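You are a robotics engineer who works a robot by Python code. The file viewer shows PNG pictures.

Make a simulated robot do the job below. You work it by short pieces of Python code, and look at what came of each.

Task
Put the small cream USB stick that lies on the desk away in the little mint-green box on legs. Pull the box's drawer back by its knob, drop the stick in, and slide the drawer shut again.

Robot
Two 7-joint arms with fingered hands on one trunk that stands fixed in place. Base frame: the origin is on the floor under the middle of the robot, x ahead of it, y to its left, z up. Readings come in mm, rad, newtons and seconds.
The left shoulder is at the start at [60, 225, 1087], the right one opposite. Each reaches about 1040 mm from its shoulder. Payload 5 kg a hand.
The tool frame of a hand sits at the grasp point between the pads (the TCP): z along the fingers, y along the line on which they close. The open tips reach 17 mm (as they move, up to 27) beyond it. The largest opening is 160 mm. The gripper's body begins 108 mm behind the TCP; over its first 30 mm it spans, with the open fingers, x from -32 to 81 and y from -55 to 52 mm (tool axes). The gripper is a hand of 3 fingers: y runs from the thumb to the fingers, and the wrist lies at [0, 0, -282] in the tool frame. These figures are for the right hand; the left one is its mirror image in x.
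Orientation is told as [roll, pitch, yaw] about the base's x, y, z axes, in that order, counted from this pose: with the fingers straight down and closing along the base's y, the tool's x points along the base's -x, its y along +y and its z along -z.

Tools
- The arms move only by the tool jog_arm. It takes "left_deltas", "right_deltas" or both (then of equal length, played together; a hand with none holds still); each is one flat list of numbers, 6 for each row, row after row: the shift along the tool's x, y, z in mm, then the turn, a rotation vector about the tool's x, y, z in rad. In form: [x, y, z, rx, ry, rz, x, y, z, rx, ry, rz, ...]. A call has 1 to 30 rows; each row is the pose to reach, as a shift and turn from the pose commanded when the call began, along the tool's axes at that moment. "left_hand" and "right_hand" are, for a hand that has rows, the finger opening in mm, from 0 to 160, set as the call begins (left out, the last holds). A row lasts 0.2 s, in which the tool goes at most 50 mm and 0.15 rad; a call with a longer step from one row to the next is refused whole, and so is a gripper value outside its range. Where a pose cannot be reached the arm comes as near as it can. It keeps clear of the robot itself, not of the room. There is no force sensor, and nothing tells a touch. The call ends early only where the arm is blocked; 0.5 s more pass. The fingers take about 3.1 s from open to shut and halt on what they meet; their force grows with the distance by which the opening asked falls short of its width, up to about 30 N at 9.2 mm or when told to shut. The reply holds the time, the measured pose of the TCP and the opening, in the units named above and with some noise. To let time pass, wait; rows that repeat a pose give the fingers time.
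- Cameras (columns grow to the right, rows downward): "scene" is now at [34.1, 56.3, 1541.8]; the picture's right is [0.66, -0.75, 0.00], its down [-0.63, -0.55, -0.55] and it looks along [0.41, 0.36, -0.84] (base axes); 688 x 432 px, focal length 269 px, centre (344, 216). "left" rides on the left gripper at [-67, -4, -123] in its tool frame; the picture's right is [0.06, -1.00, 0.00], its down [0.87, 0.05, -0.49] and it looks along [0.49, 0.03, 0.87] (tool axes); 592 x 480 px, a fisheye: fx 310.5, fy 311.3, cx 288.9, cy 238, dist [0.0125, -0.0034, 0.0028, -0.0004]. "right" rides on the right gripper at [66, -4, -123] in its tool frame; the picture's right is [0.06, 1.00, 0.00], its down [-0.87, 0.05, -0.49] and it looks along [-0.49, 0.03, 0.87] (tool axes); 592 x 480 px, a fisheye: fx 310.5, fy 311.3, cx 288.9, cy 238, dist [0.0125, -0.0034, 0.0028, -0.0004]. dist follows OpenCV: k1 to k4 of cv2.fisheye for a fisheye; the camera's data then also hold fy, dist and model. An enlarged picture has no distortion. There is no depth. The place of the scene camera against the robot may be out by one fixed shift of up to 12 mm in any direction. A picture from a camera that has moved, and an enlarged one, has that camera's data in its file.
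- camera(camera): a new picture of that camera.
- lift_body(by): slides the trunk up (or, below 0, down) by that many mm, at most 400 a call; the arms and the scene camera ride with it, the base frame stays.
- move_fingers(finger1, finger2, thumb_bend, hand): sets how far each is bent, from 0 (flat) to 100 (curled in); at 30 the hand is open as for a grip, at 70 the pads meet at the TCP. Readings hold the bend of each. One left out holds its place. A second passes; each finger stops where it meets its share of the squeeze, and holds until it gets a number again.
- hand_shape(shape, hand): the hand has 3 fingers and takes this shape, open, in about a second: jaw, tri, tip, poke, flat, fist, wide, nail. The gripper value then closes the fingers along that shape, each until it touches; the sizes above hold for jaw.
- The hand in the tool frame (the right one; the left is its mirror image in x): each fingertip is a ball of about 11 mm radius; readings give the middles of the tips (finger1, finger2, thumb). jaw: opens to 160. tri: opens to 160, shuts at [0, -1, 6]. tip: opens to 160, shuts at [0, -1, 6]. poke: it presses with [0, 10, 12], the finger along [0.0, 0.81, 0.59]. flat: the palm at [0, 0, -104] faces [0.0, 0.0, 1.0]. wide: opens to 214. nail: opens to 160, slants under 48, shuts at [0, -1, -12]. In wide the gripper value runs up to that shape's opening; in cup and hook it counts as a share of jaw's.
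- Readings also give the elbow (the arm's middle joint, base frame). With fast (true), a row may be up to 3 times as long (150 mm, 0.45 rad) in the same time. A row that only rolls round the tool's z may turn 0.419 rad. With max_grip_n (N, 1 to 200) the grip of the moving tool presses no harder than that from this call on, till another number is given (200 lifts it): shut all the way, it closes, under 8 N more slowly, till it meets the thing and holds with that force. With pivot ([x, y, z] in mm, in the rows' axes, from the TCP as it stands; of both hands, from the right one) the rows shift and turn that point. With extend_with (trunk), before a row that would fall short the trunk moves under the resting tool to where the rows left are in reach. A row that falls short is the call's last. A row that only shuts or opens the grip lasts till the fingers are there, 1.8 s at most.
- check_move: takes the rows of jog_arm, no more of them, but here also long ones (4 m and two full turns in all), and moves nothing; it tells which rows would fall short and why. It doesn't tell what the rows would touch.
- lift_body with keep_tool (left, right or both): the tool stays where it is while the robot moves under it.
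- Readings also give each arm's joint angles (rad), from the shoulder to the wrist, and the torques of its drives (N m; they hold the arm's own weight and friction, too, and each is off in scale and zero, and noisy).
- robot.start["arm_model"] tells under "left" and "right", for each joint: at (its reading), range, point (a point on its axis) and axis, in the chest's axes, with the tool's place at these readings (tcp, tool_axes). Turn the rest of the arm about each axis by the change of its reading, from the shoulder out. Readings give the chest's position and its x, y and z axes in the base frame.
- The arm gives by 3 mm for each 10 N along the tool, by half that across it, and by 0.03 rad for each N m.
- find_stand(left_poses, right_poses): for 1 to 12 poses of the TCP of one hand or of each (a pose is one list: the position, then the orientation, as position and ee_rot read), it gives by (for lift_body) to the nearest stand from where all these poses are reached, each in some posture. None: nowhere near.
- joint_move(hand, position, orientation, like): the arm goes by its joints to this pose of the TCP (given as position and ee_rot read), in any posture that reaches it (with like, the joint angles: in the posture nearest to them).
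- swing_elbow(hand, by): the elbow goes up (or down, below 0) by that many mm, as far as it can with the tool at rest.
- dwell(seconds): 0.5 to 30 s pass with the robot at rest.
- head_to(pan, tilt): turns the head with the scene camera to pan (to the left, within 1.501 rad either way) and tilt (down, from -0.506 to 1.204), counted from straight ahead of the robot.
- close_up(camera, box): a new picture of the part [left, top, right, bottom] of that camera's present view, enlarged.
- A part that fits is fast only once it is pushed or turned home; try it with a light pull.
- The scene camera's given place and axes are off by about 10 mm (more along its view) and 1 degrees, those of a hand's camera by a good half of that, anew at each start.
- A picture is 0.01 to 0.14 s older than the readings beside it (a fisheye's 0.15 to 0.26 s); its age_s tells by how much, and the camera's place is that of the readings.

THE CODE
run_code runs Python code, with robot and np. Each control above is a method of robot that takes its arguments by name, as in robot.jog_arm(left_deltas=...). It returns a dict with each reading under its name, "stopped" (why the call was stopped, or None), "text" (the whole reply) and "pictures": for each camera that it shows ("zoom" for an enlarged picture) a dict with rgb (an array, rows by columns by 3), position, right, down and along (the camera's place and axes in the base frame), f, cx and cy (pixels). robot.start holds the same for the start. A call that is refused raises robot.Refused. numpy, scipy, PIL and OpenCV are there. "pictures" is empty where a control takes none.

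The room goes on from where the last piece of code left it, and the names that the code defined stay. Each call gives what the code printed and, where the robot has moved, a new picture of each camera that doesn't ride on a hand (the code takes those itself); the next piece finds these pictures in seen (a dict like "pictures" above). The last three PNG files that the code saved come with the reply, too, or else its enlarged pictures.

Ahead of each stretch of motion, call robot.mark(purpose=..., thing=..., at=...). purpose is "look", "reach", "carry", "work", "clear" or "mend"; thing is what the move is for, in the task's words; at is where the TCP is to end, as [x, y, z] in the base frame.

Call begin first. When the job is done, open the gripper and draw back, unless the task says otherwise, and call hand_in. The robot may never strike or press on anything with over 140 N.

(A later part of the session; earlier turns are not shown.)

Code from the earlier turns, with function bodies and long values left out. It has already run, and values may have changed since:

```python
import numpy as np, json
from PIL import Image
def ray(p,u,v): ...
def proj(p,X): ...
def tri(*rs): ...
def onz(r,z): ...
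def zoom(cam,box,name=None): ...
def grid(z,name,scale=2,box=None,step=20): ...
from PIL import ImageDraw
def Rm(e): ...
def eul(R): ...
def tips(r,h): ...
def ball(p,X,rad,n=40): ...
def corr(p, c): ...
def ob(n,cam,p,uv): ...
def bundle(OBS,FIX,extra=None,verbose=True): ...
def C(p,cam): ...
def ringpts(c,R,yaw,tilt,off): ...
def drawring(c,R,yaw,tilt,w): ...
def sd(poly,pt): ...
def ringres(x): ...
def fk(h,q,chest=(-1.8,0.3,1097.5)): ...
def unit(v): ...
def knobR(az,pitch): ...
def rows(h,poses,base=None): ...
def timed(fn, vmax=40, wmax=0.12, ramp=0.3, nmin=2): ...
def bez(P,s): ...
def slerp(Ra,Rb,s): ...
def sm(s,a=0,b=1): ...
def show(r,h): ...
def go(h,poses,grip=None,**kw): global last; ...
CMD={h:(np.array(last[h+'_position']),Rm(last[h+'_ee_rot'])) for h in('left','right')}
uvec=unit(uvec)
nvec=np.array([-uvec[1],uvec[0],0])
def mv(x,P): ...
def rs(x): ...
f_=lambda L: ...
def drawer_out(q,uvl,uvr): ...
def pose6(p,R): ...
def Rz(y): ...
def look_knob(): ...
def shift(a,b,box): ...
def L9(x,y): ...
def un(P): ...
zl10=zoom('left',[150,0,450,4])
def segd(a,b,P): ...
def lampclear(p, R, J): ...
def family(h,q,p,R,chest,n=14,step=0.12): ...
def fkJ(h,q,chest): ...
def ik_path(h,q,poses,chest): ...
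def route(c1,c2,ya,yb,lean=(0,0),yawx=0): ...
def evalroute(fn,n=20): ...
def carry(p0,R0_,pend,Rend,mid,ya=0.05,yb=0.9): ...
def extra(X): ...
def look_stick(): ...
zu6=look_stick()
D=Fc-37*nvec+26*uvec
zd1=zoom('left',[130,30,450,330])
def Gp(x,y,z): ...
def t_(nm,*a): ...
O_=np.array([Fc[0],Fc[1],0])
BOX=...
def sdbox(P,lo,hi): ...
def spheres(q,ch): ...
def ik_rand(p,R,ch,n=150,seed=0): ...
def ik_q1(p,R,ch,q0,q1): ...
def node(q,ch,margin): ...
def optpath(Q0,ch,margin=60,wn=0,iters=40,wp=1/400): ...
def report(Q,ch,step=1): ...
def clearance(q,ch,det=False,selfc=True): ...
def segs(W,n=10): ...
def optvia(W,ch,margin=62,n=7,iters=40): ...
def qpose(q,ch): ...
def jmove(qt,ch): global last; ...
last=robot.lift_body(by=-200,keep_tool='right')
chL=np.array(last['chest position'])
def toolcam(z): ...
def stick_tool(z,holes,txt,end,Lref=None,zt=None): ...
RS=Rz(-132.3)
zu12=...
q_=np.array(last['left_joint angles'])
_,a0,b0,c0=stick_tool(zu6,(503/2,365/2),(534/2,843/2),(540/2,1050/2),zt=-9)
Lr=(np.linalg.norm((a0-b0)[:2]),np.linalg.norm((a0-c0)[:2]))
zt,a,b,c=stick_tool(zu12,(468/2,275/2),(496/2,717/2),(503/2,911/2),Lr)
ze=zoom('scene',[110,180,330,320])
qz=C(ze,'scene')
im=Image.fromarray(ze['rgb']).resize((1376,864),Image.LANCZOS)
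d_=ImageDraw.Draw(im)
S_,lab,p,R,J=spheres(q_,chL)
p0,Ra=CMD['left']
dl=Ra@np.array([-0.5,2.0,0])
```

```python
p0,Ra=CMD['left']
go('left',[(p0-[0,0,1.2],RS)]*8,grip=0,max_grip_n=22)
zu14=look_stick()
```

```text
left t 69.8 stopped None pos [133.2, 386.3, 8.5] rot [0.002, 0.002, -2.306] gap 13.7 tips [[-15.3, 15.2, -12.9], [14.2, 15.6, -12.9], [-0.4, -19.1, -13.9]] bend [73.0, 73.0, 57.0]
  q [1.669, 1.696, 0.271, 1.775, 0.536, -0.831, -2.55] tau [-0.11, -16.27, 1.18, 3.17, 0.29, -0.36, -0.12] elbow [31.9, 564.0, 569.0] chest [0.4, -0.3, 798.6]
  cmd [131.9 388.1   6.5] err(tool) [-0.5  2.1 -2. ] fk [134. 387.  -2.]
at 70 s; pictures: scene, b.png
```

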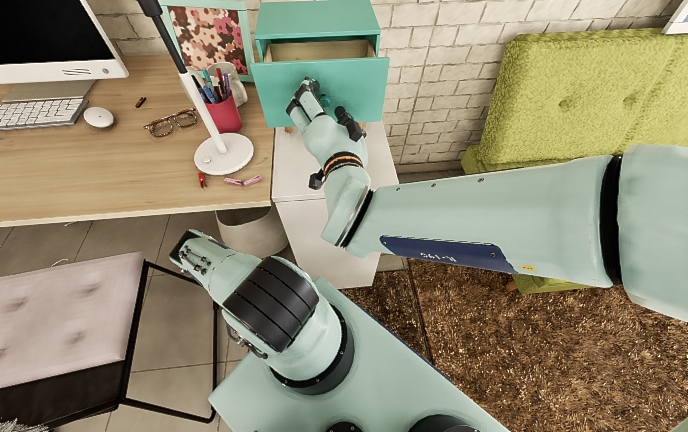

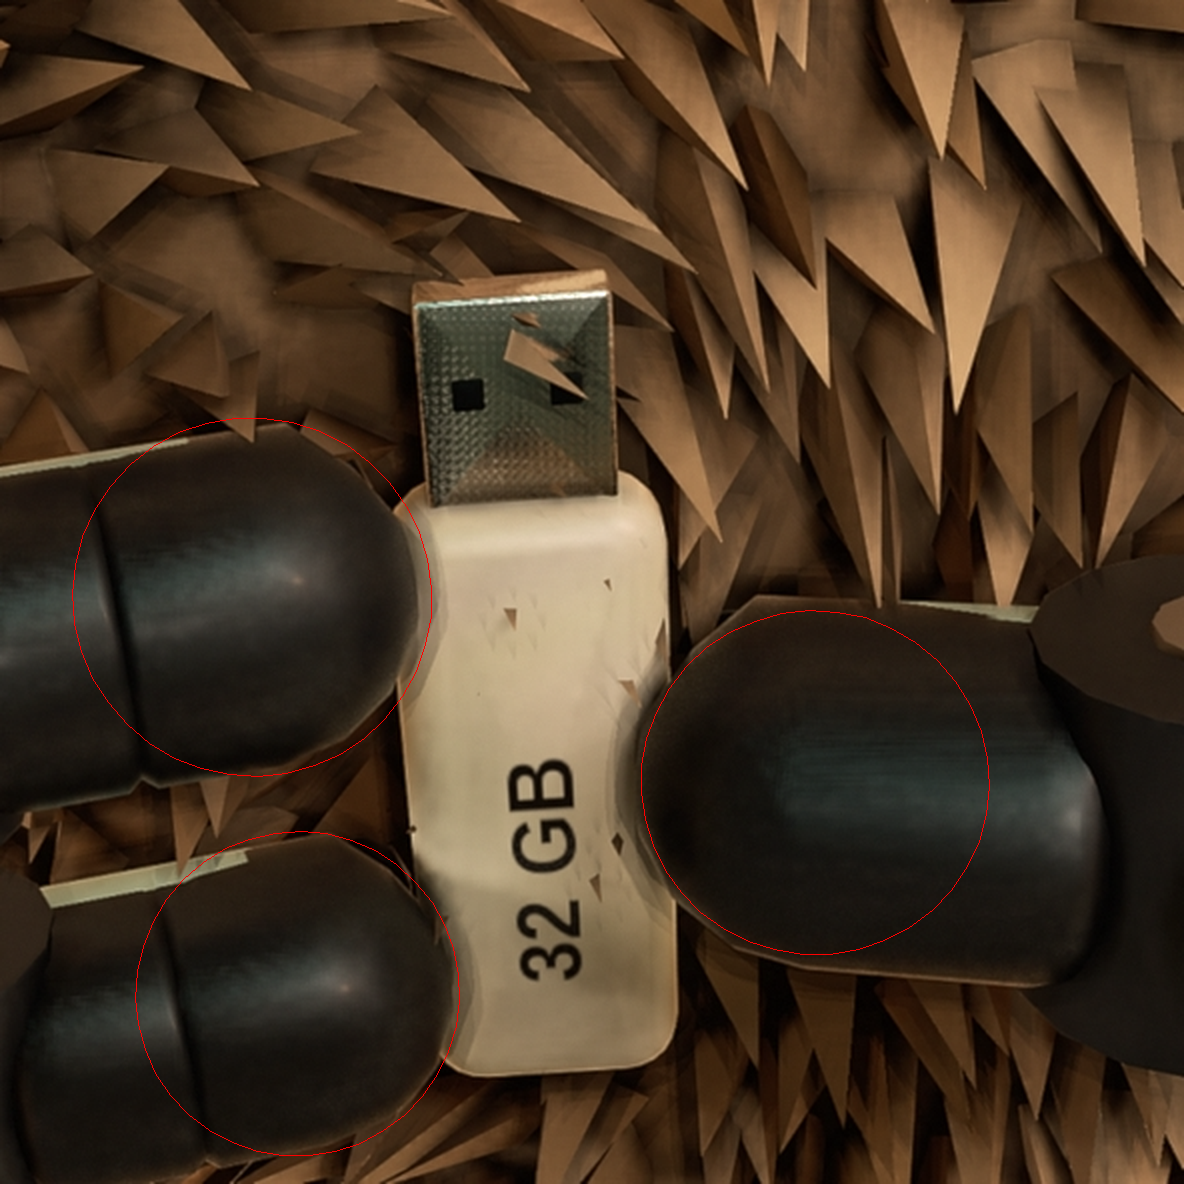

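```python
p0,Ra=CMD['left']
go('left',[(p0+[0,0,d],RS) for d in(5,12,20,27)]);print(clearance(np.array(last['left_joint angles']),chL,70))
zh=[zoom('left',[225,135,385,295])]
for k in range(2):
    last=robot.dwell(seconds=2);zh.append(zoom('left',[225,135,385,295]));print(last['time'],last['left_finger_gap'],last['left_fingertips'],last['left_bend'])
    print('text',shift(zh[0],zh[-1],(245,365,300,500)),'plug',shift(zh[0],zh[-1],(215,150,305,250)))
Image.fromarray(zh[0]['rgb']).resize((1184,1184),Image.LANCZOS).save('a.png');Image.fromarray(zh[-1]['rgb']).resize((1184,1184),Image.LANCZOS).save('b.png')
```

```text
left t 71.0 stopped None pos [133.0, 388.4, 33.2] rot [-0.004, 0.001, -2.306] gap 11.5 tips [[-15.1, 15.1, -11.7], [14.6, 15.3, -12.2], [-0.4, -19.1, -13.9]] bend [73.0, 73.0, 57.0]
  q [1.677, 1.646, 0.278, 1.861, 0.552, -0.876, -2.529] tau [-1.19, -16.36, 2.71, 5.19, 0.2, -0.14, -0.06] elbow [30.3, 575.1, 586.3] chest [0.4, 0.5, 797.2]
  cmd [131.9 388.1  33.5] err(tool) [0.9 0.6 0.3] fk [133.3 388.4  21.6]
{'desk': (14, 'upper'), 'cab': (31, 'wrist'), 'deskstuff': (53, 'upper')}
73.0 11.5 [[-15.1, 15.1, -11.7], [14.6, 15.3, -12.2], [-0.4, -19.1, -13.9]] [73.0, 73.0, 57.0]
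text (0.0, 0.0, 1.0) plug (0.0, 0.0, 0.99)
75.0 11.5 [[-15.1, 15.1, -11.7], [14.6, 15.3, -12.2], [-0.4, -19.1, -13.9]] [73.0, 73.0, 57.0]
text (0.0, 0.0, 1.0) plug (0.0, 0.0, 0.99)
at 75 s; pictures: scene, a.png, b.png
```

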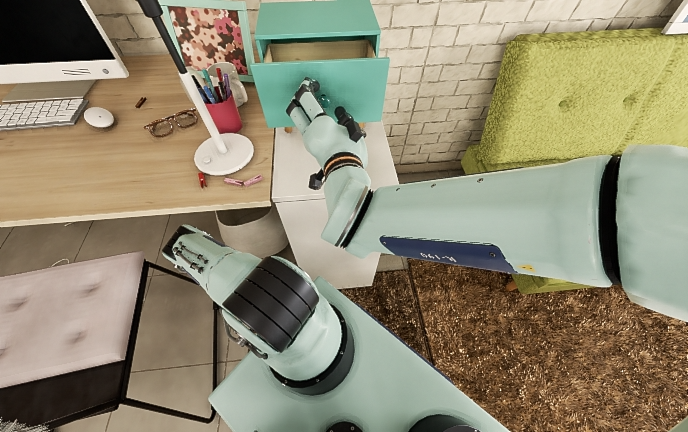

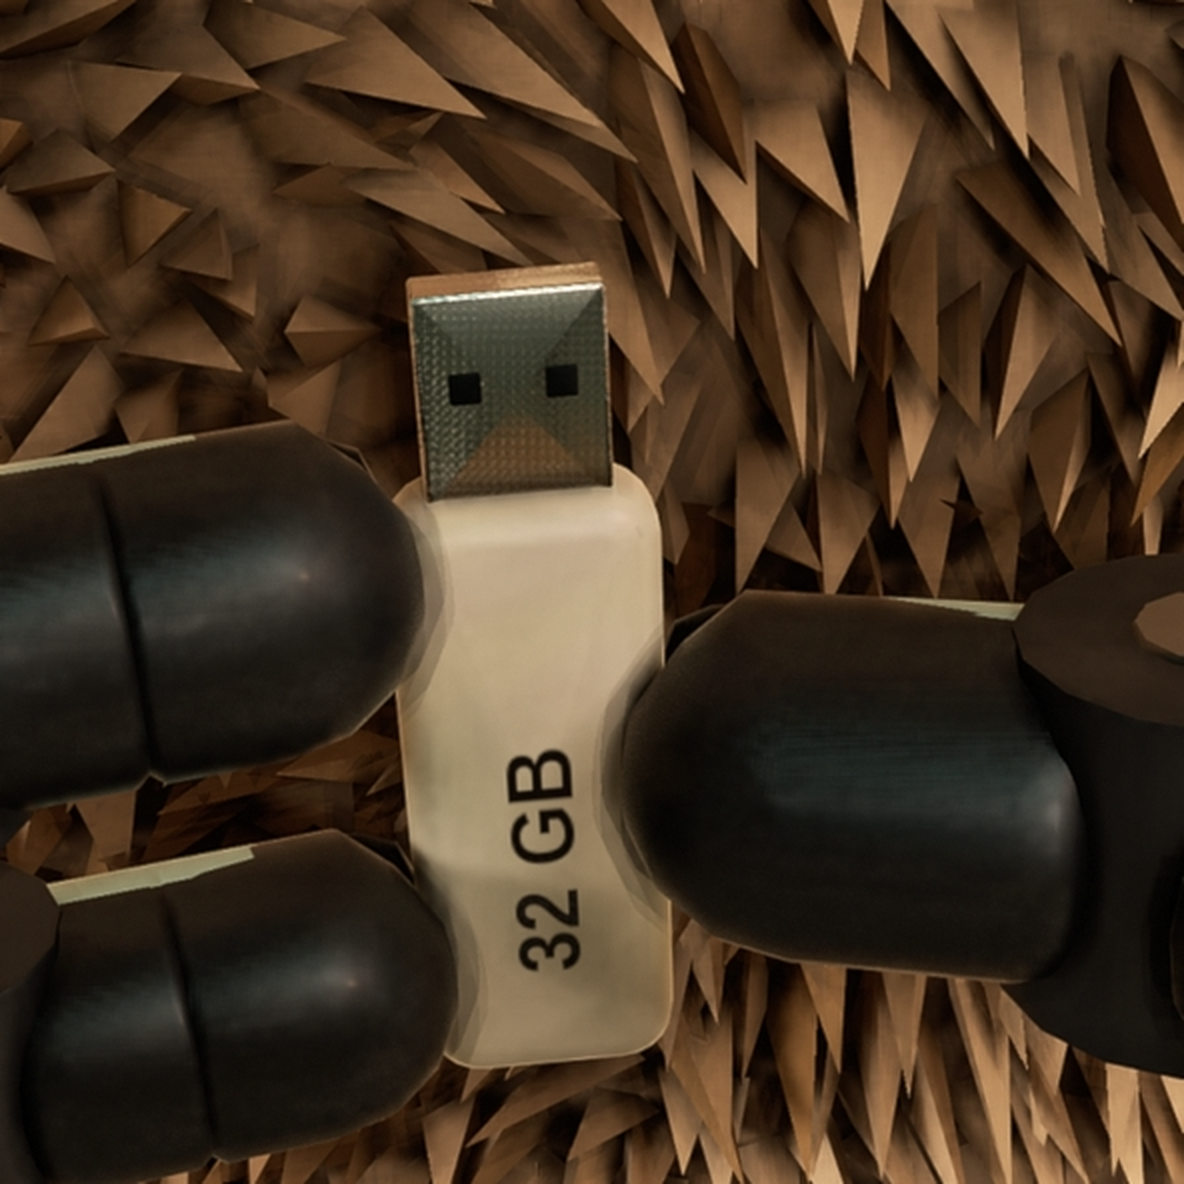

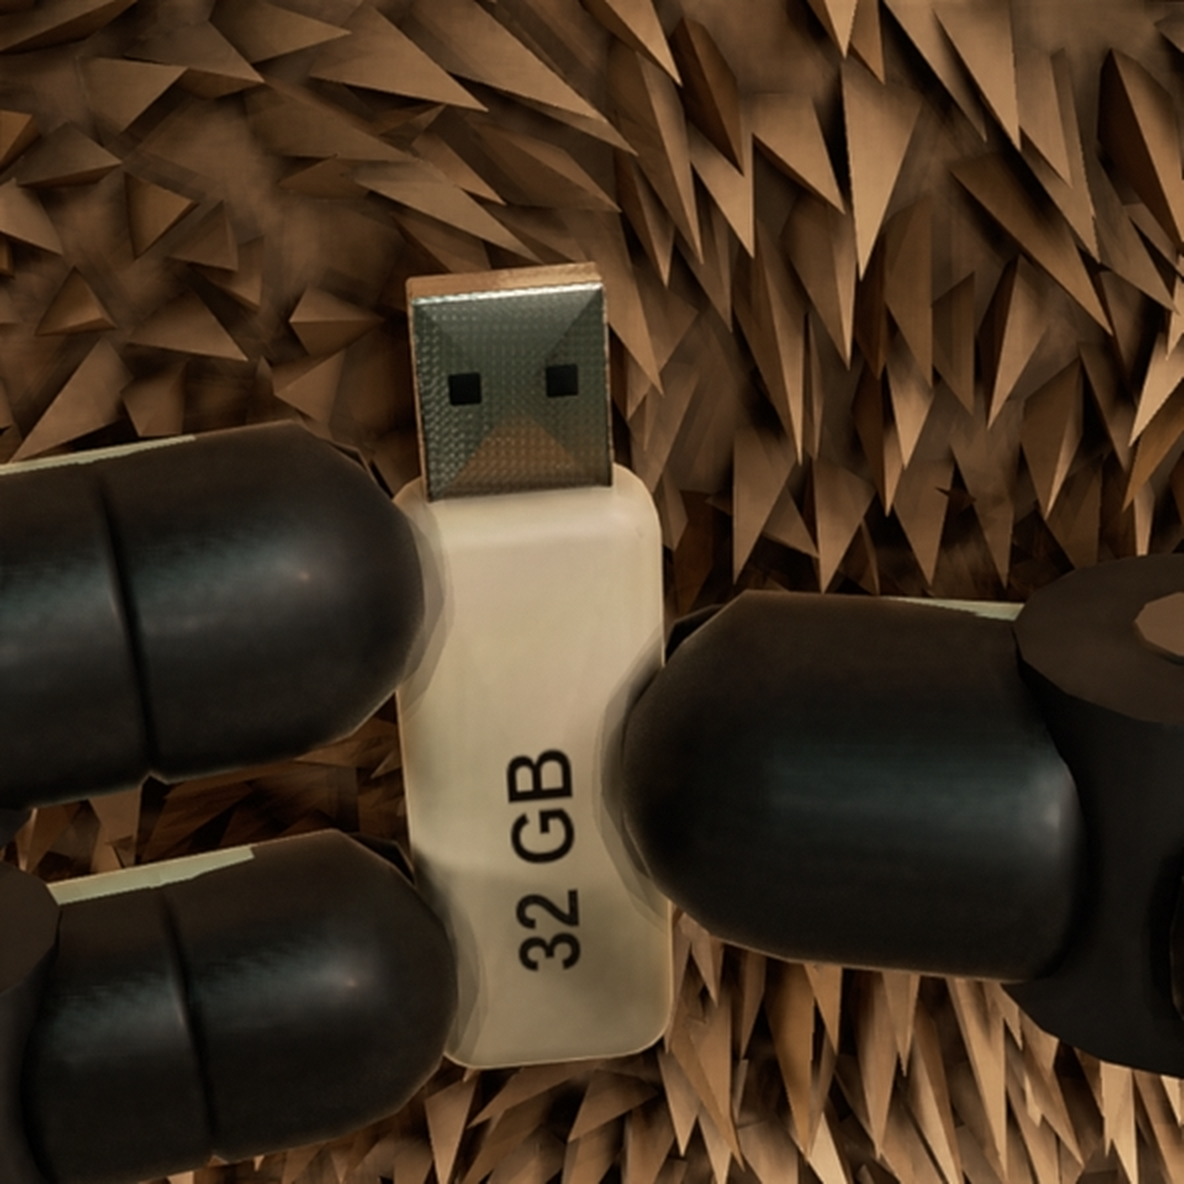

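```python
def jmove(qt,ch,need=40):
    global last
    q0=np.array(last['left_joint angles']);cl=[round(clearance(q_,ch).min()) for q_ in np.linspace(q0,qt,16)];print('planned clearance',cl);assert min(cl)>need
    P,R=qpose(qt,ch);t0=last['time']
    last=robot.joint_move(hand='left',position=[float(v) for v in P-[0,0,11]],orientation=[float(v) for v in eul(R)],like=[float(v) for v in qt])
    CMD['left']=(np.array(last['left_position']),R);show(last,'left');print('wanted',P,np.round(qt,2).tolist(),'took',last['time']-t0)
    print(clearance(np.array(last['left_joint angles']),last['chest position'],80))
def held():
    z=zoom('left',[225,135,385,295],'b.png');s1=shift(zh[0],z,(245,365,300,500));print('gap',last['left_finger_gap'],'stick shift',s1);return last['left_finger_gap']>9 and s1[2]>0.7 and abs(s1[0])+abs(s1[1])<6
robot.mark(purpose='carry',thing='the cream USB stick, from the rug up to the open drawer',at=[float(D[0]),float(D[1]),912.])
chL=np.array(last['chest position'])
qB2=np.array([1.997,1.541,0.44,2.162,0.641,-1.082,-2.587])
jmove(qB2,chL,need=10)
q_=np.array(last['left_joint angles']);cl=[round(clearance(q_,np.array(last['chest position'])+[0,0,d]).min()) for d in range(0,201,25)];print(cl)
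if held() and min(cl)>8:
    last=robot.lift_body(by=200,keep_tool='right');CMD['left']=(np.array(last['left_position']),CMD['left'][1]);show(last,'left');show(last,'right');held()
```

```text
planned clearance [14, 15, 15, 16, 17, 18, 20, 22, 25, 28, 31, 35, 38, 40, 42, 45]
left t 76.4 stopped None pos [95.9, 390.5, 121.5] rot [0.001, 0.005, -2.132] gap 11.5 tips [[-15.1, 15.1, -11.7], [14.6, 15.3, -12.2], [-0.4, -19.1, -13.9]] bend [73.0, 73.0, 57.0]
  q [1.88, 1.494, 0.349, 2.159, 0.574, -1.025, -2.438] tau [0.12, -16.89, 2.46, 5.85, 0.18, 0.03, -0.14] elbow [-50.2, 587.5, 647.1] chest [0.6, -0.5, 797.3]
  cmd [ 95.9 390.5 121.5] err(tool) [0. 0. 0.] fk [ 96.8 387.7 111.4]
wanted [ 96.  388.5 122.3] [2.0, 1.54, 0.44, 2.16, 0.64, -1.08, -2.59] took 1.4000000000000057
{'desk': (6, 'elbow'), 'cab': (67, 'wrist'), 'deskstuff': (80, 'upper')}
[6, -11, -21, -24, -23, -15, 0, 11, 11]
gap 11.5 stick shift (0.25, -0.25, 0.97)
at 76 s; pictures: scene, b.png
```

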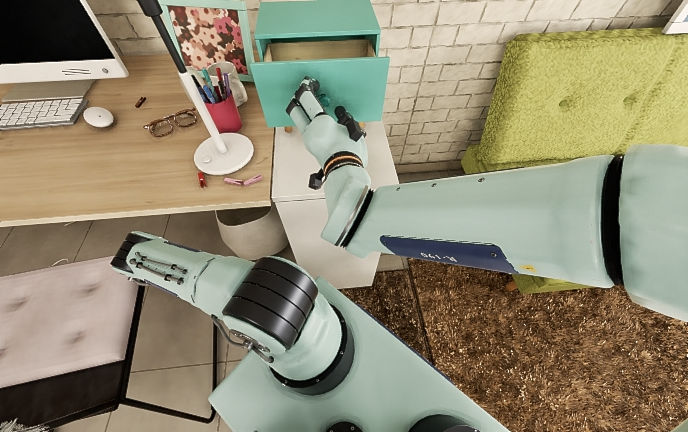

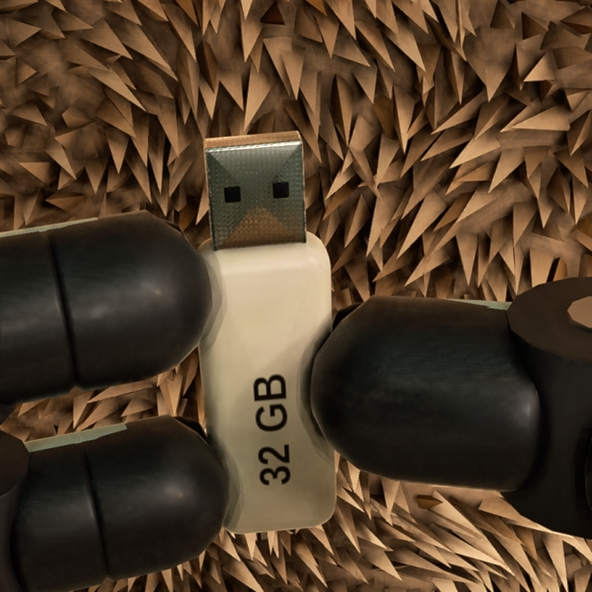

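```python
chL=np.array(last['chest position']);qn=np.array(last['left_joint angles'])
for P_,yaw in(([30,395,150],-120),([-10,395,170],-120),([-40,390,180],-120)):
  for q1 in(2.18,2.05,1.97):
    q_=ik_q1(np.array(P_,float),Rz(yaw),chL,qn,q1)
    cl=[round(clearance(q_,chL+[0,0,d]).min()) for d in range(0,201,25)]
    c2=[round(clearance(x,chL).min()) for x in np.linspace(qn,q_,6)]
    c3=min(clearance(x,chL+[0,0,200]).min() for x in np.linspace(q_,W4[2],16))
    print(P_,np.round(q_,2).tolist(),un(fkJ('left',q_,chL)[2][3]),'way',c2,'rise',min(cl),'next',round(c3))
```

```text
[30, 395, 150] [2.18, 1.45, 0.42, 2.23, 0.55, -0.99, -2.67] [-497.7 -377.4  692.7] way [6, 16, 30, 46, 63, 82] rise 79 next 92
[30, 395, 150] [2.05, 1.4, 0.31, 2.23, 0.46, -0.95, -2.48] [-486.3 -327.9  702. ] way [6, 8, 11, 16, 23, 32] rise 30 next 69
[30, 395, 150] [1.97, 1.38, 0.24, 2.23, 0.4, -0.93, -2.36] [-475.9 -299.1  705.9] way [6, 3, 1, 0, 1, 3] rise 1 next 53
[-10, 395, 170] [2.18, 1.35, 0.31, 2.27, 0.4, -0.9, -2.57] [-505.  -372.1  731.3] way [6, 11, 21, 36, 54, 74] rise 74 next 94
[-10, 395, 170] [2.05, 1.31, 0.2, 2.27, 0.29, -0.88, -2.37] [-492.1 -324.8  735. ] way [6, 3, 4, 8, 16, 27] rise 27 next 87
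[-10, 395, 170] [1.97, 1.3, 0.13, 2.27, 0.23, -0.88, -2.24] [-481.3 -297.2  735.5] way [6, -1, -6, -8, -6, -1] rise -1 next 72
[-40, 390, 180] [2.18, 1.3, 0.22, 2.29, 0.26, -0.85, -2.48] [-507.5 -371.1  750.6] way [6, 9, 18, 34, 53, 73] rise 73 next 89
[-40, 390, 180] [2.05, 1.28, 0.11, 2.29, 0.15, -0.86, -2.27] [-494.4 -325.2  749.9] way [6, 1, 1, 7, 16, 27] rise 27 next 89
[-40, 390, 180] [1.97, 1.27, 0.04, 2.29, 0.09, -0.87, -2.14] [-483.7 -298.5  747.8] way [6, -3, -8, -9, -5, 0] rise 0 next 88
at 76 s; pictures: none, as the robot has not moved
```

```python
last=robot.swing_elbow(hand='left',by=-24);show(last,'left')
q_=np.array(last['left_joint angles']);cl=[round(clearance(q_,np.array(last['chest position'])+[0,0,d]).min()) for d in range(0,201,25)];print(cl)
if held() and min(cl)>12:
    last=robot.lift_body(by=200,keep_tool='right');CMD['left']=(np.array(last['left_position']),CMD['left'][1]);show(last,'left');show(last,'right');held()
```

```text
left t 77.5 stopped None pos [96.1, 390.6, 121.1] rot [0.0, 0.003, -2.135] gap 11.5 tips [[-15.1, 15.1, -11.7], [14.6, 15.3, -12.2], [-0.4, -19.1, -13.9]] bend [73.0, 73.0, 57.0]
  q [2.063, 1.58, 0.492, 2.152, 0.675, -1.112, -2.684] tau [1.37, -16.04, 3.23, 6.47, -0.01, -0.17, -0.06] elbow [-113.6, 552.9, 629.1] chest [-0.1, 0.3, 798.8]
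  cmd [ 95.9 390.5 121.5] err(tool) [0.2 0.1 0.4] fk [ 96.1 388.9 110.8]
[67, 60, 51, 46, 46, 47, 51, 60, 58]
gap 11.5 stick shift (0.0, -0.5, 0.98)
left t 81.1 stopped None pos [95.5, 389.0, 321.0] rot [0.0, 0.003, -2.135] gap 11.5 tips [[-15.1, 15.1, -11.7], [14.6, 15.3, -12.2], [-0.4, -19.1, -13.9]] bend [73.0, 73.0, 57.0]
  q [2.066, 1.58, 0.494, 2.154, 0.675, -1.114, -2.684] tau [1.49, -16.74, 3.58, 6.67, 0.14, -0.15, -0.04] elbow [-117.3, 553.4, 825.0] chest [-1.2, -0.5, 997.3]
  cmd [ 95.5 389.  321. ] err(tool) [0. 0. 0.] fk [ 95.1 388.3 310. ]
right t 81.1 stopped None pos [376.4, 379.5, 921.6] rot [1.428, -0.882, -0.59] gap 49.7 tips [[15.2, 35.3, 5.6], [-14.7, 35.6, 5.9], [-0.3, -36.5, 4.8]] bend [58.0, 58.0, 58.0]
  q [-0.953, 1.056, 0.267, 2.192, 0.829, -1.642, -0.831] tau [-4.8, -25.95, 3.45, -3.71, -0.82, -1.28, 0.43] elbow [264.6, 8.9, 1247.7] chest [-1.2, -0.5, 997.3]
  cmd [374.9 379.  920.6] err(tool) [-1.4  0.   1.3] fk [375.4 379.5 910.9]
gap 11.5 stick shift (0.0, -0.5, 0.98)
at 81 s; pictures: scene, b.png
```

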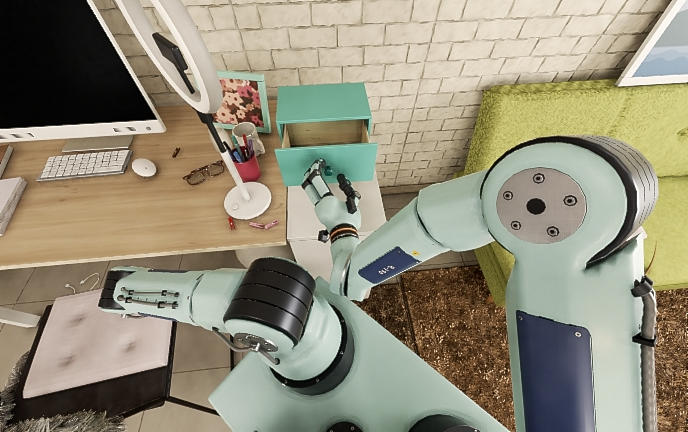

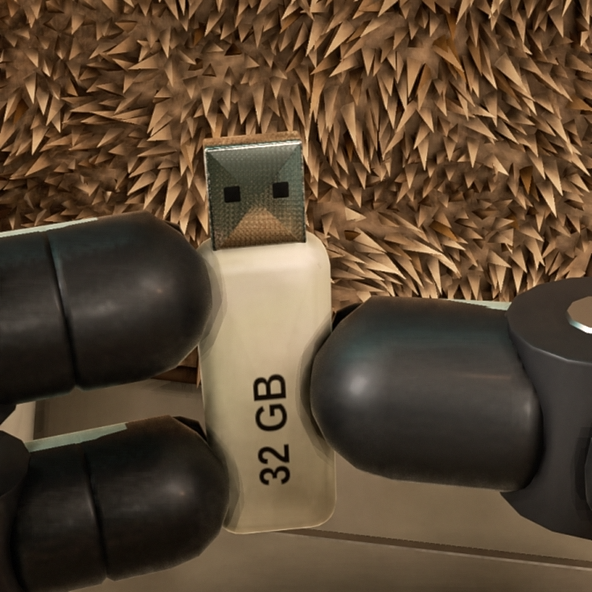

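```python
chH=np.array(last['chest position']);qn=np.array(last['left_joint angles'])
def variants(qt,ch):
    P,R=qpose(qt,ch);return [qt]+[ik_q1(P,R,ch,qt,qt[0]+d) for d in(-0.15,0.15)]
for qa in variants(W4[2],chH):
    print(np.round(qa,2).tolist(),round(min(clearance(x,chH).min() for x in np.linspace(qn,qa,20))),[round(min(clearance(x,chH).min() for x in np.linspace(qa,qb,24))) for qb in variants(W4[1],chH)])
jmove(W4[2],chH)
if held():
    jmove(W4[1],np.array(last['chest position']));held()
```

```text
[1.78, 0.7, -0.38, 2.47, -0.37, -0.28, -2.29] 56 [53, 58, 46]
[1.63, 0.75, -0.55, 2.47, -0.67, -0.36, -1.9] 52 [56, 54, 50]
[1.93, 0.67, -0.21, 2.47, 0.06, -0.25, -2.76] 58 [47, 49, 42]
planned clearance [60, 58, 56, 56, 57, 62, 66, 72, 82, 90, 100, 107, 103, 106, 106, 93]
left t 85.0 stopped None pos [-173.6, 401.8, 579.7] rot [-0.017, -0.313, -2.352] gap 8.3 tips [[-15.0, 14.0, -11.8], [15.5, 13.9, -11.8], [0.0, -17.9, -12.8]] bend [73.0, 73.0, 58.0]
  q [1.772, 0.712, -0.394, 2.468, -0.38, -0.295, -2.262] tau [2.07, -19.11, -4.68, 1.88, 0.26, 0.35, -0.11] elbow [-13.0, 584.4, 1152.7] chest [0.9, 1.6, 998.9]
  cmd [-173.6  401.8  579.7] err(tool) [0. 0. 0.] fk [-172.6  403.1  569. ]
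wanted [-173.2  402.4  579.6] [1.78, 0.7, -0.38, 2.47, -0.37, -0.28, -2.29] took 3.9000000000000057
{}
gap 8.3 stick shift (2.5, -12.0, 0.26)
at 85 s; pictures: scene, b.png
```

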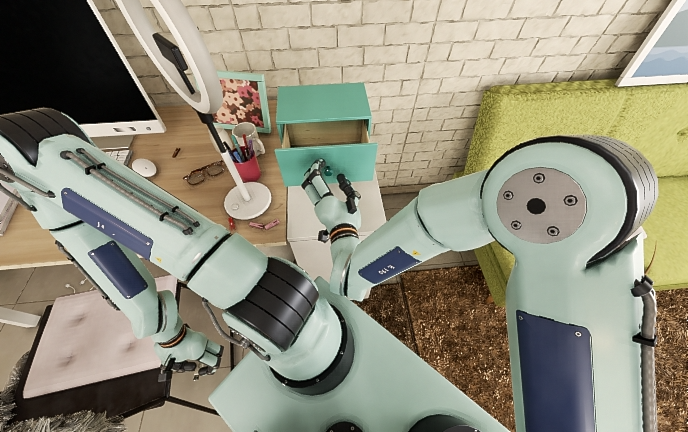

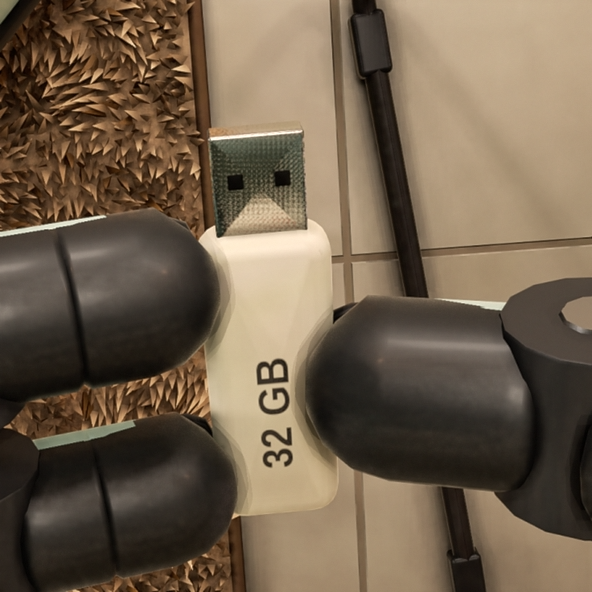

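```python
zn0=zoom('left',[225,135,385,295]);g0=last['left_finger_gap']
last=robot.dwell(seconds=1.0);print(last['left_finger_gap'],last['left_fingertips'])
zn1=zoom('left',[225,135,385,295]);print('shift',shift(zn0,zn1,(250,350,300,480)),shift(zn0,zn1,(220,140,300,230)))
zz=zoom('left',[265,180,335,280]);a=np.clip((zz['rgb']/255.)**0.6*255,0,255).astype(np.uint8);Image.fromarray(a).resize((1184,1184),Image.LANCZOS).save('a.png')
u_,v_=proj(C(seen['scene'],'scene'),last['left_position']);zz=zoom('scene',[int(u_-30),int(v_-22),int(u_+30),int(v_+22)]);a=np.clip((zz['rgb']/255.)**0.7*255,0,255).astype(np.uint8);Image.fromarray(a).resize((1376,864),Image.LANCZOS).save('b.png')
print(stick_tool(zh[0],(513/2,385/2),(546/2,860/2),(555/2,1062/2),Lr));print(stick_tool(zn1,(259,180),(275,413),(280,512),Lr))
```

```text
8.3 [[-15.0, 14.0, -11.8], [15.5, 13.9, -11.8], [0.0, -17.9, -12.8]]
shift (0.0, 0.0, 1.0) (0.0, 0.0, 0.99)
(np.float64(-8.83218566420047), array([-25.1,  -1.4,  -6.8]), array([ 8.2, -1.7, -8.8]), array([26.8, -1.5, -6.8]))
(np.float64(-4.3145528387759935), array([-25.1,  -1.8,  -2.3]), array([ 8.2, -2.1, -4.3]), array([26.7, -2. , -2.3]))
at 86 s; pictures: scene, a.png, b.png
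```

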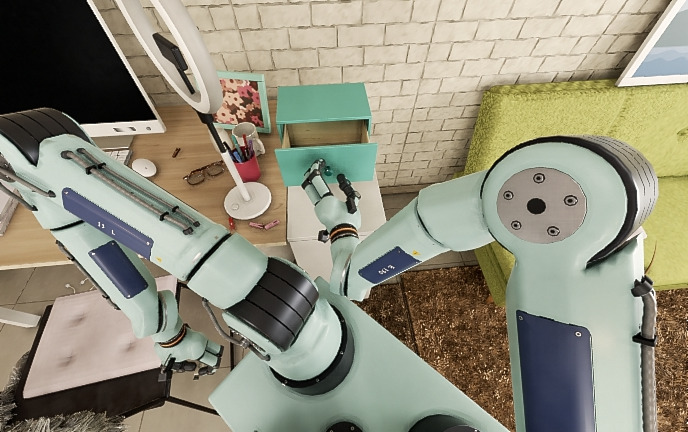

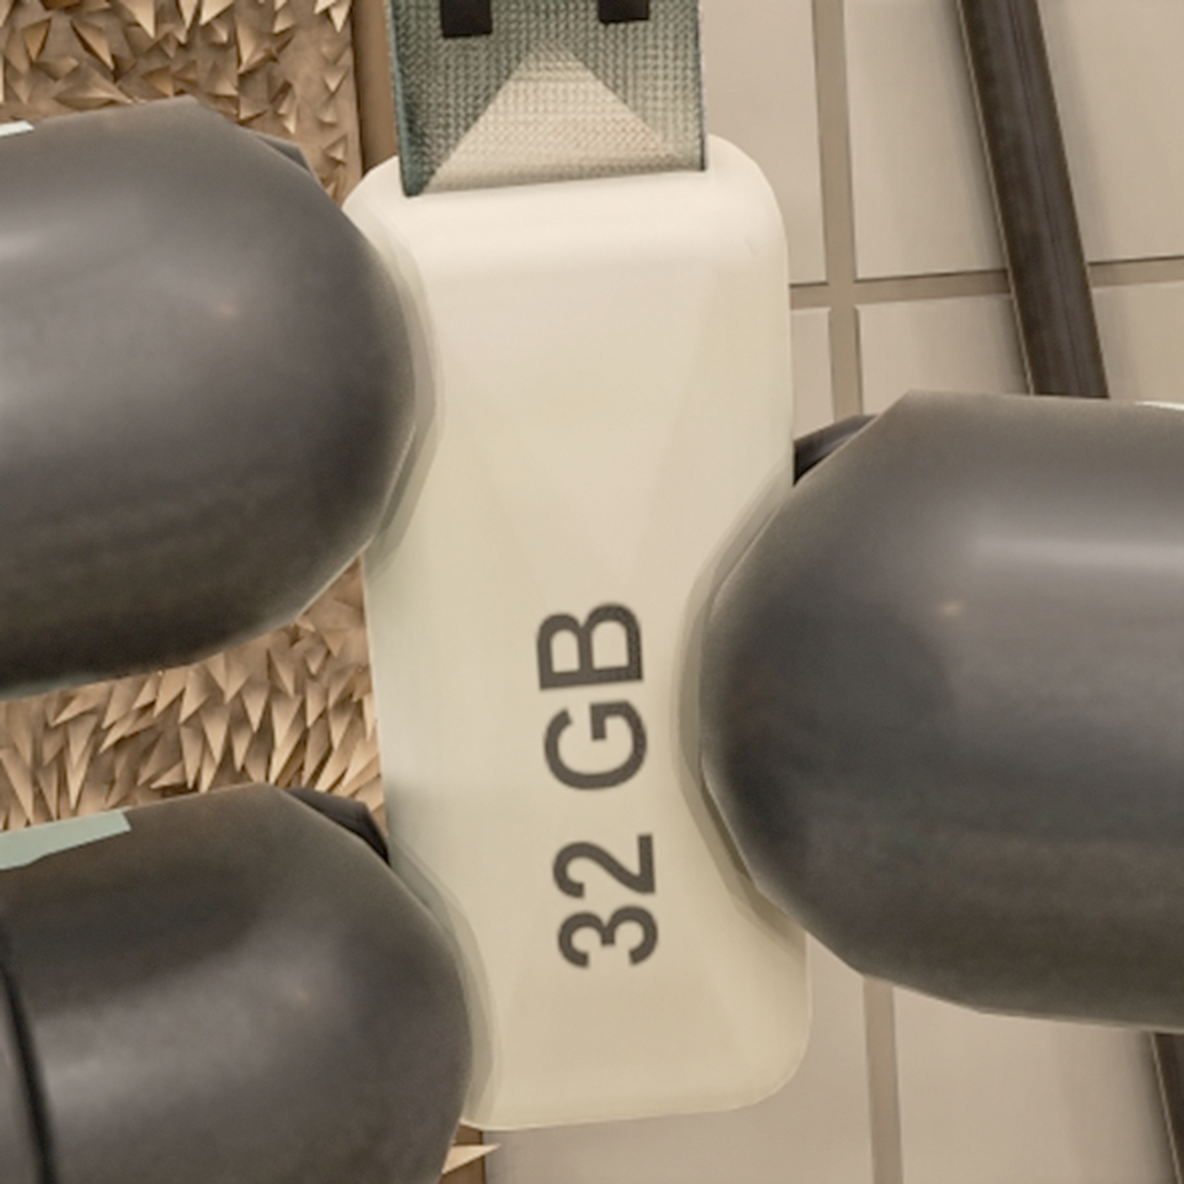

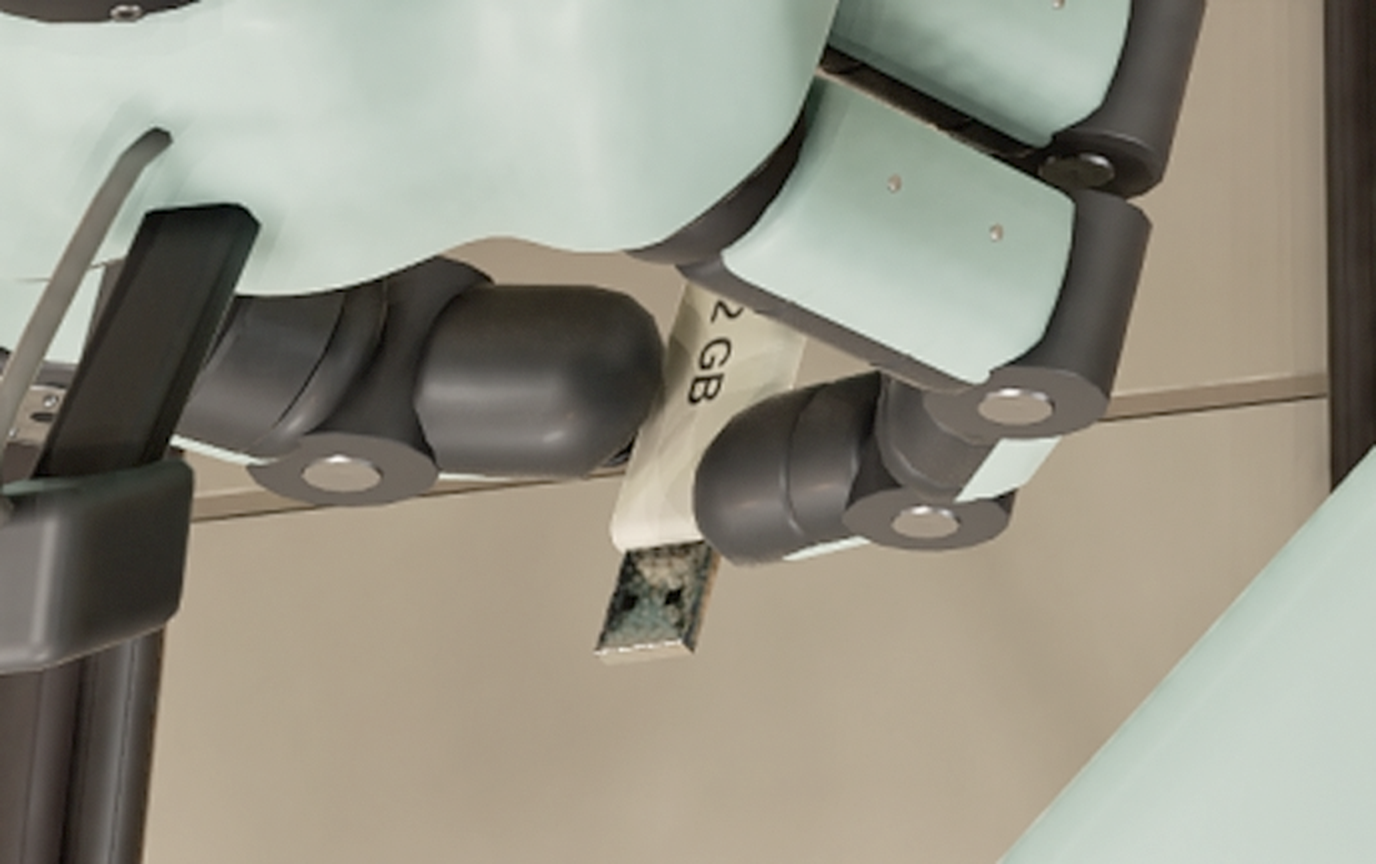

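```python
def held():
    z=zoom('left',[225,135,385,295],'b.png');s1=shift(zn1,z,(250,350,300,480));print('gap',last['left_finger_gap'],'stick shift',s1);return last['left_finger_gap']>6 and s1[2]>0.6 and abs(s1[0])+abs(s1[1])<6
jmove(W4[1],np.array(last['chest position']));held()
```

```text
planned clearance [93, 106, 91, 77, 68, 74, 68, 61, 64, 76, 76, 60, 56, 65, 87, 117]
left t 95.3 stopped None pos [43.2, 478.3, 887.4] rot [0.136, 0.004, -2.212] gap 7.4 tips [[-15.0, 14.0, -11.8], [15.5, 13.9, -11.8], [0.0, -17.9, -12.8]] bend [73.0, 73.0, 58.0]
  q [0.368, -0.834, -0.784, 2.47, -1.031, 1.29, -1.819] tau [3.34, 4.42, 6.35, -6.11, 0.34, -0.08, -0.1] elbow [-209.2, 251.4, 1287.4] chest [0.4, -0.9, 998.0]
  cmd [ 43.2 478.3 887.4] err(tool) [0. 0. 0.] fk [ 43.8 476.3 876.1]
wanted [ 43.2 478.1 887.4] [0.36, -0.85, -0.79, 2.47, -1.04, 1.3, -1.81] took 9.299999999999997
{}
gap 7.4 stick shift (3.5, -1.75, 0.96)
at 95 s; pictures: scene, b.png
```

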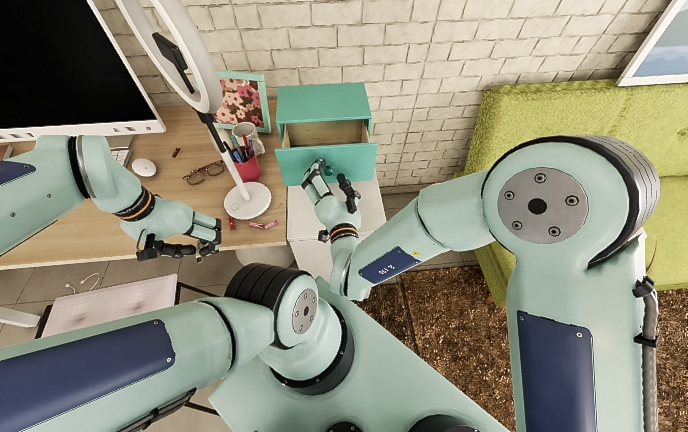

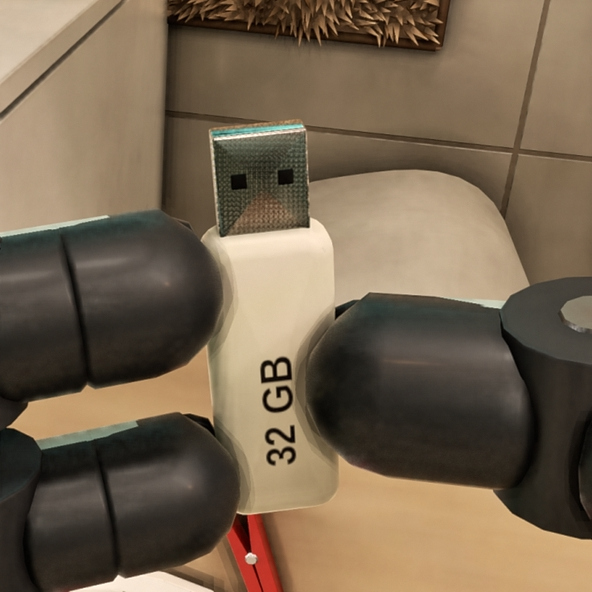

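```python
Ph,Rh=np.array([455.4,425.7,1033.2]),Rm([-0.002,-0.001,-2.359]);qt=toolcam(zd1)
def Dp(x,y,z):
    o,d=ray(qt,x/2,y/2);return un(onz((Ph+Rh@o,Rh@d),z))
for k,a in {'panel inner l':(92,476,989),'panel inner m':(640,438,989),'panel inner r':(1180,392,989),'panel outer m':(640,398,989),'panel outer l':(72,432,989),'wall inner l':(243,489,972),'wall inner r':(1166,419,972),'wall outer l':(210,467,972),
 'floor l':(337,483,872),'floor r':(1003,434,872),'floor back r':(955,775,872),'box edge':(520,862,991),'yellow':(493,604,887),'teal':(691,589,887),'pink':(889,574,887),'yellow r':(561,600,887),'teal l':(623,594,887),'teal front':(688,521,887),'teal back':(694,658,887)}.items(): print(k,Dp(*a))
print('hover tcp',un(Ph),'right tcp',un(np.array(last['right_position'])))
print('triangulated teal',un(tri(ray(C(zl10,'left'),637/2.5+100,534/2.5),(Ph+Rh@ray(qt,691/2,589/2)[0],Rh@ray(qt,691/2,589/2)[1]))[0]))
print('triangulated wall corner',un(tri(ray(C(zl10,'left'),551/2.5+100,896/2.5),(Ph+Rh@ray(qt,1166/2,419/2)[0],Rh@ray(qt,1166/2,419/2)[1]))[0]))
print('triangulated floor corner',un(tri(ray(C(zl10,'left'),970/2.5+100,318/2.5),(Ph+Rh@ray(qt,337/2,483/2)[0],Rh@ray(qt,337/2,483/2)[1]))[0]))
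```

```text
panel inner l [119.5 -93.1 989. ]
panel inner m [ 14.8 -91.  989. ]
panel inner r [-84.5 -90.4 989. ]
panel outer m [ 14.5 -97.7 989. ]
panel outer l [ 120.5 -100.9  989. ]
wall inner l [ 97.9 -86.6 972. ]
wall inner r [-93.1 -83.9 972. ]
wall outer l [103.5 -91.4 972. ]
floor l [105.3 -75.3 872. ]
floor r [-103.4  -72.   872. ]
floor back r [-102.7   45.3  872. ]
box edge [ 48.2  -1.7 991. ]
yellow [ 59.4 -36.8 887. ]
teal [ -4.3 -36.2 887. ]
pink [-66.9 -35.6 887. ]
yellow r [ 37.4 -36.2 887. ]
teal l [ 17.5 -36.5 887. ]
teal front [ -3.9 -57.1 887. ]
teal back [ -4.7 -13.4 887. ]
hover tcp [  26.3  -37.9 1033.2] right tcp [   2.  -126.3  922.2]
triangulated teal [ -4.4 -30.5 878.8]
triangulated wall corner [-108.1  -78.2  946.8]
triangulated floor corner [106.1 -74.7 869.5]
at 95 s; pictures: none, as the robot has not moved
```

```python
D=O_+29.3*uvec-34.5*nvec;RD=Rz(-134.8)
p0,Ra=CMD['left']
fn3=carry(p0,Ra,[D[0],D[1],1022],RD,[[80,445,975],[148,392,1042],[285,366,1065]],0.0,0.8)
path3=timed(fn3,vmax=38,ramp=0.28)
ext=[(np.array([D[0],D[1],z]),RD) for z in(990,960,930,900)]
o3=ik_path('left',last['left_joint angles'],path3+ext,last['chest position']);print(len(path3))
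for (p,R),(q_,J) in list(zip(path3+ext,o3))[::2]+[(ext[-1],o3[-1])]: print(p,'elbow',J[3],'lamp',lampclear(p,R,J),np.round(q_,2).tolist(),{k:v for k,v in clearance(q_,last['chest position'],50).items() if k!='mbox'})
r=robot.check_move(left_deltas=rows('left',path3+ext));print(r['text'])
assert 'every row is in reach' in r['text'] and min(lampclear(p,R,J).min() for (p,R),(q_,J) in zip(path3,o3))>25
robot.mark(purpose='carry',thing='the cream USB stick, into the open drawer',at=[float(D[0]),float(D[1]),900.])
go('left',path3);held()
zd2=zoom('left',[130,30,450,330]);Image.fromarray(zd2['rgb']).resize((1184,1184),Image.LANCZOS).save('a.png')
```

```text
21
[ 44.7 476.9 891.8] elbow [-210.1  250.9 1295.3] lamp [137. 226. 149. 276.] [0.37, -0.84, -0.77, 2.46, -1.02, 1.31, -1.83] {}
[ 52.8 469.9 914.2] elbow [-209.6  240.7 1296.5] lamp [127. 215. 140. 276.] [0.4, -0.85, -0.68, 2.44, -1.0, 1.38, -1.84] {}
[ 72.6 451.9 961.3] elbow [-206.1  225.3 1300.1] lamp [103. 191. 117. 276.] [0.43, -0.87, -0.49, 2.4, -0.95, 1.53, -1.85] {}
[ 107.   420.2 1011.3] elbow [-196.6  218.5 1308.2] lamp [ 71. 165.  89. 276.] [0.44, -0.86, -0.25, 2.35, -0.88, 1.67, -1.81] {}
[ 156.6  387.8 1046.1] elbow [-172.3  230.8 1326.7] lamp [ 43. 143.  71. 275.] [0.43, -0.78, -0.04, 2.3, -0.81, 1.73, -1.7] {}
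[ 220.6  368.9 1063. ] elbow [-123.5  258.8 1354.6] lamp [ 32. 125.  69. 265.] [0.43, -0.63, 0.12, 2.22, -0.75, 1.7, -1.57] {'lamp': (47, 'hand')}
[ 289.4  366.4 1064.7] elbow [ -59.2  292.1 1376.4] lamp [ 49. 120.  83. 240.] [0.44, -0.44, 0.23, 2.12, -0.73, 1.64, -1.45] {'lamp': (49, 'fing')}
[ 356.1  380.5 1054.4] elbow [   8.2  325.4 1384.1] lamp [ 82. 127.  81. 200.] [0.45, -0.25, 0.27, 2.0, -0.75, 1.59, -1.38] {}
[ 414.   403.8 1037.8] elbow [  67.1  353.9 1379. ] lamp [121. 147.  65. 154.] [0.47, -0.09, 0.28, 1.87, -0.79, 1.55, -1.34] {}
[ 448.2  420.2 1026.1] elbow [ 101.9  370.  1370.9] lamp [147. 166.  54. 121.] [0.47, 0.01, 0.28, 1.79, -0.81, 1.53, -1.34] {}
[ 459.9  426.1 1022. ] elbow [ 113.8  375.3 1367.2] lamp [157. 174.  50. 109.] [0.47, 0.04, 0.28, 1.76, -0.82, 1.53, -1.34] {}
[459.9 426.1 960. ] elbow [ 127.6  383.8 1361.4] lamp [157. 181.  35.  93.] [0.5, 0.08, 0.26, 1.88, -0.77, 1.33, -1.24] {'lamp': (47, 'fore')}
[459.9 426.1 900. ] elbow [ 148.8  395.8 1351.3] lamp [157. 197.  21.  68.] [0.52, 0.15, 0.24, 1.97, -0.76, 1.14, -1.14] {'lamp': (29, 'fore')}
[459.9 426.1 900. ] elbow [ 148.8  395.8 1351.3] lamp [157. 197.  21.  68.] [0.52, 0.15, 0.24, 1.97, -0.76, 1.14, -1.14] {'lamp': (29, 'fore')}
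every row is in reach
left fingertips at the last pose, as now bent (base frame): [[459.0, 405.0, 901.0], [480.0, 427.0, 901.0], [447.0, 439.0, 902.0]]
left t 99.9 stopped None pos [460.6, 425.4, 1021.9] rot [0.001, -0.004, -2.353] gap 7.4 tips [[-15.0, 14.0, -11.8], [15.5, 13.9, -11.8], [0.0, -17.9, -12.8]] bend [73.0, 73.0, 58.0]
  q [0.426, 0.045, 0.227, 1.756, -0.813, 1.532, -1.335] tau [-4.42, -16.34, 4.33, -8.33, 0.23, -0.16, -0.02] elbow [115.7, 375.5, 1357.2] chest [0.4, -0.8, 998.0]
  cmd [ 459.9  426.1 1022. ] err(tool) [0.  0.9 0.1] fk [ 461.3  424.9 1012. ]
gap 7.4 stick shift (4.5, -0.5, 0.92)
at 100 s; pictures: scene, b.png, a.png
```

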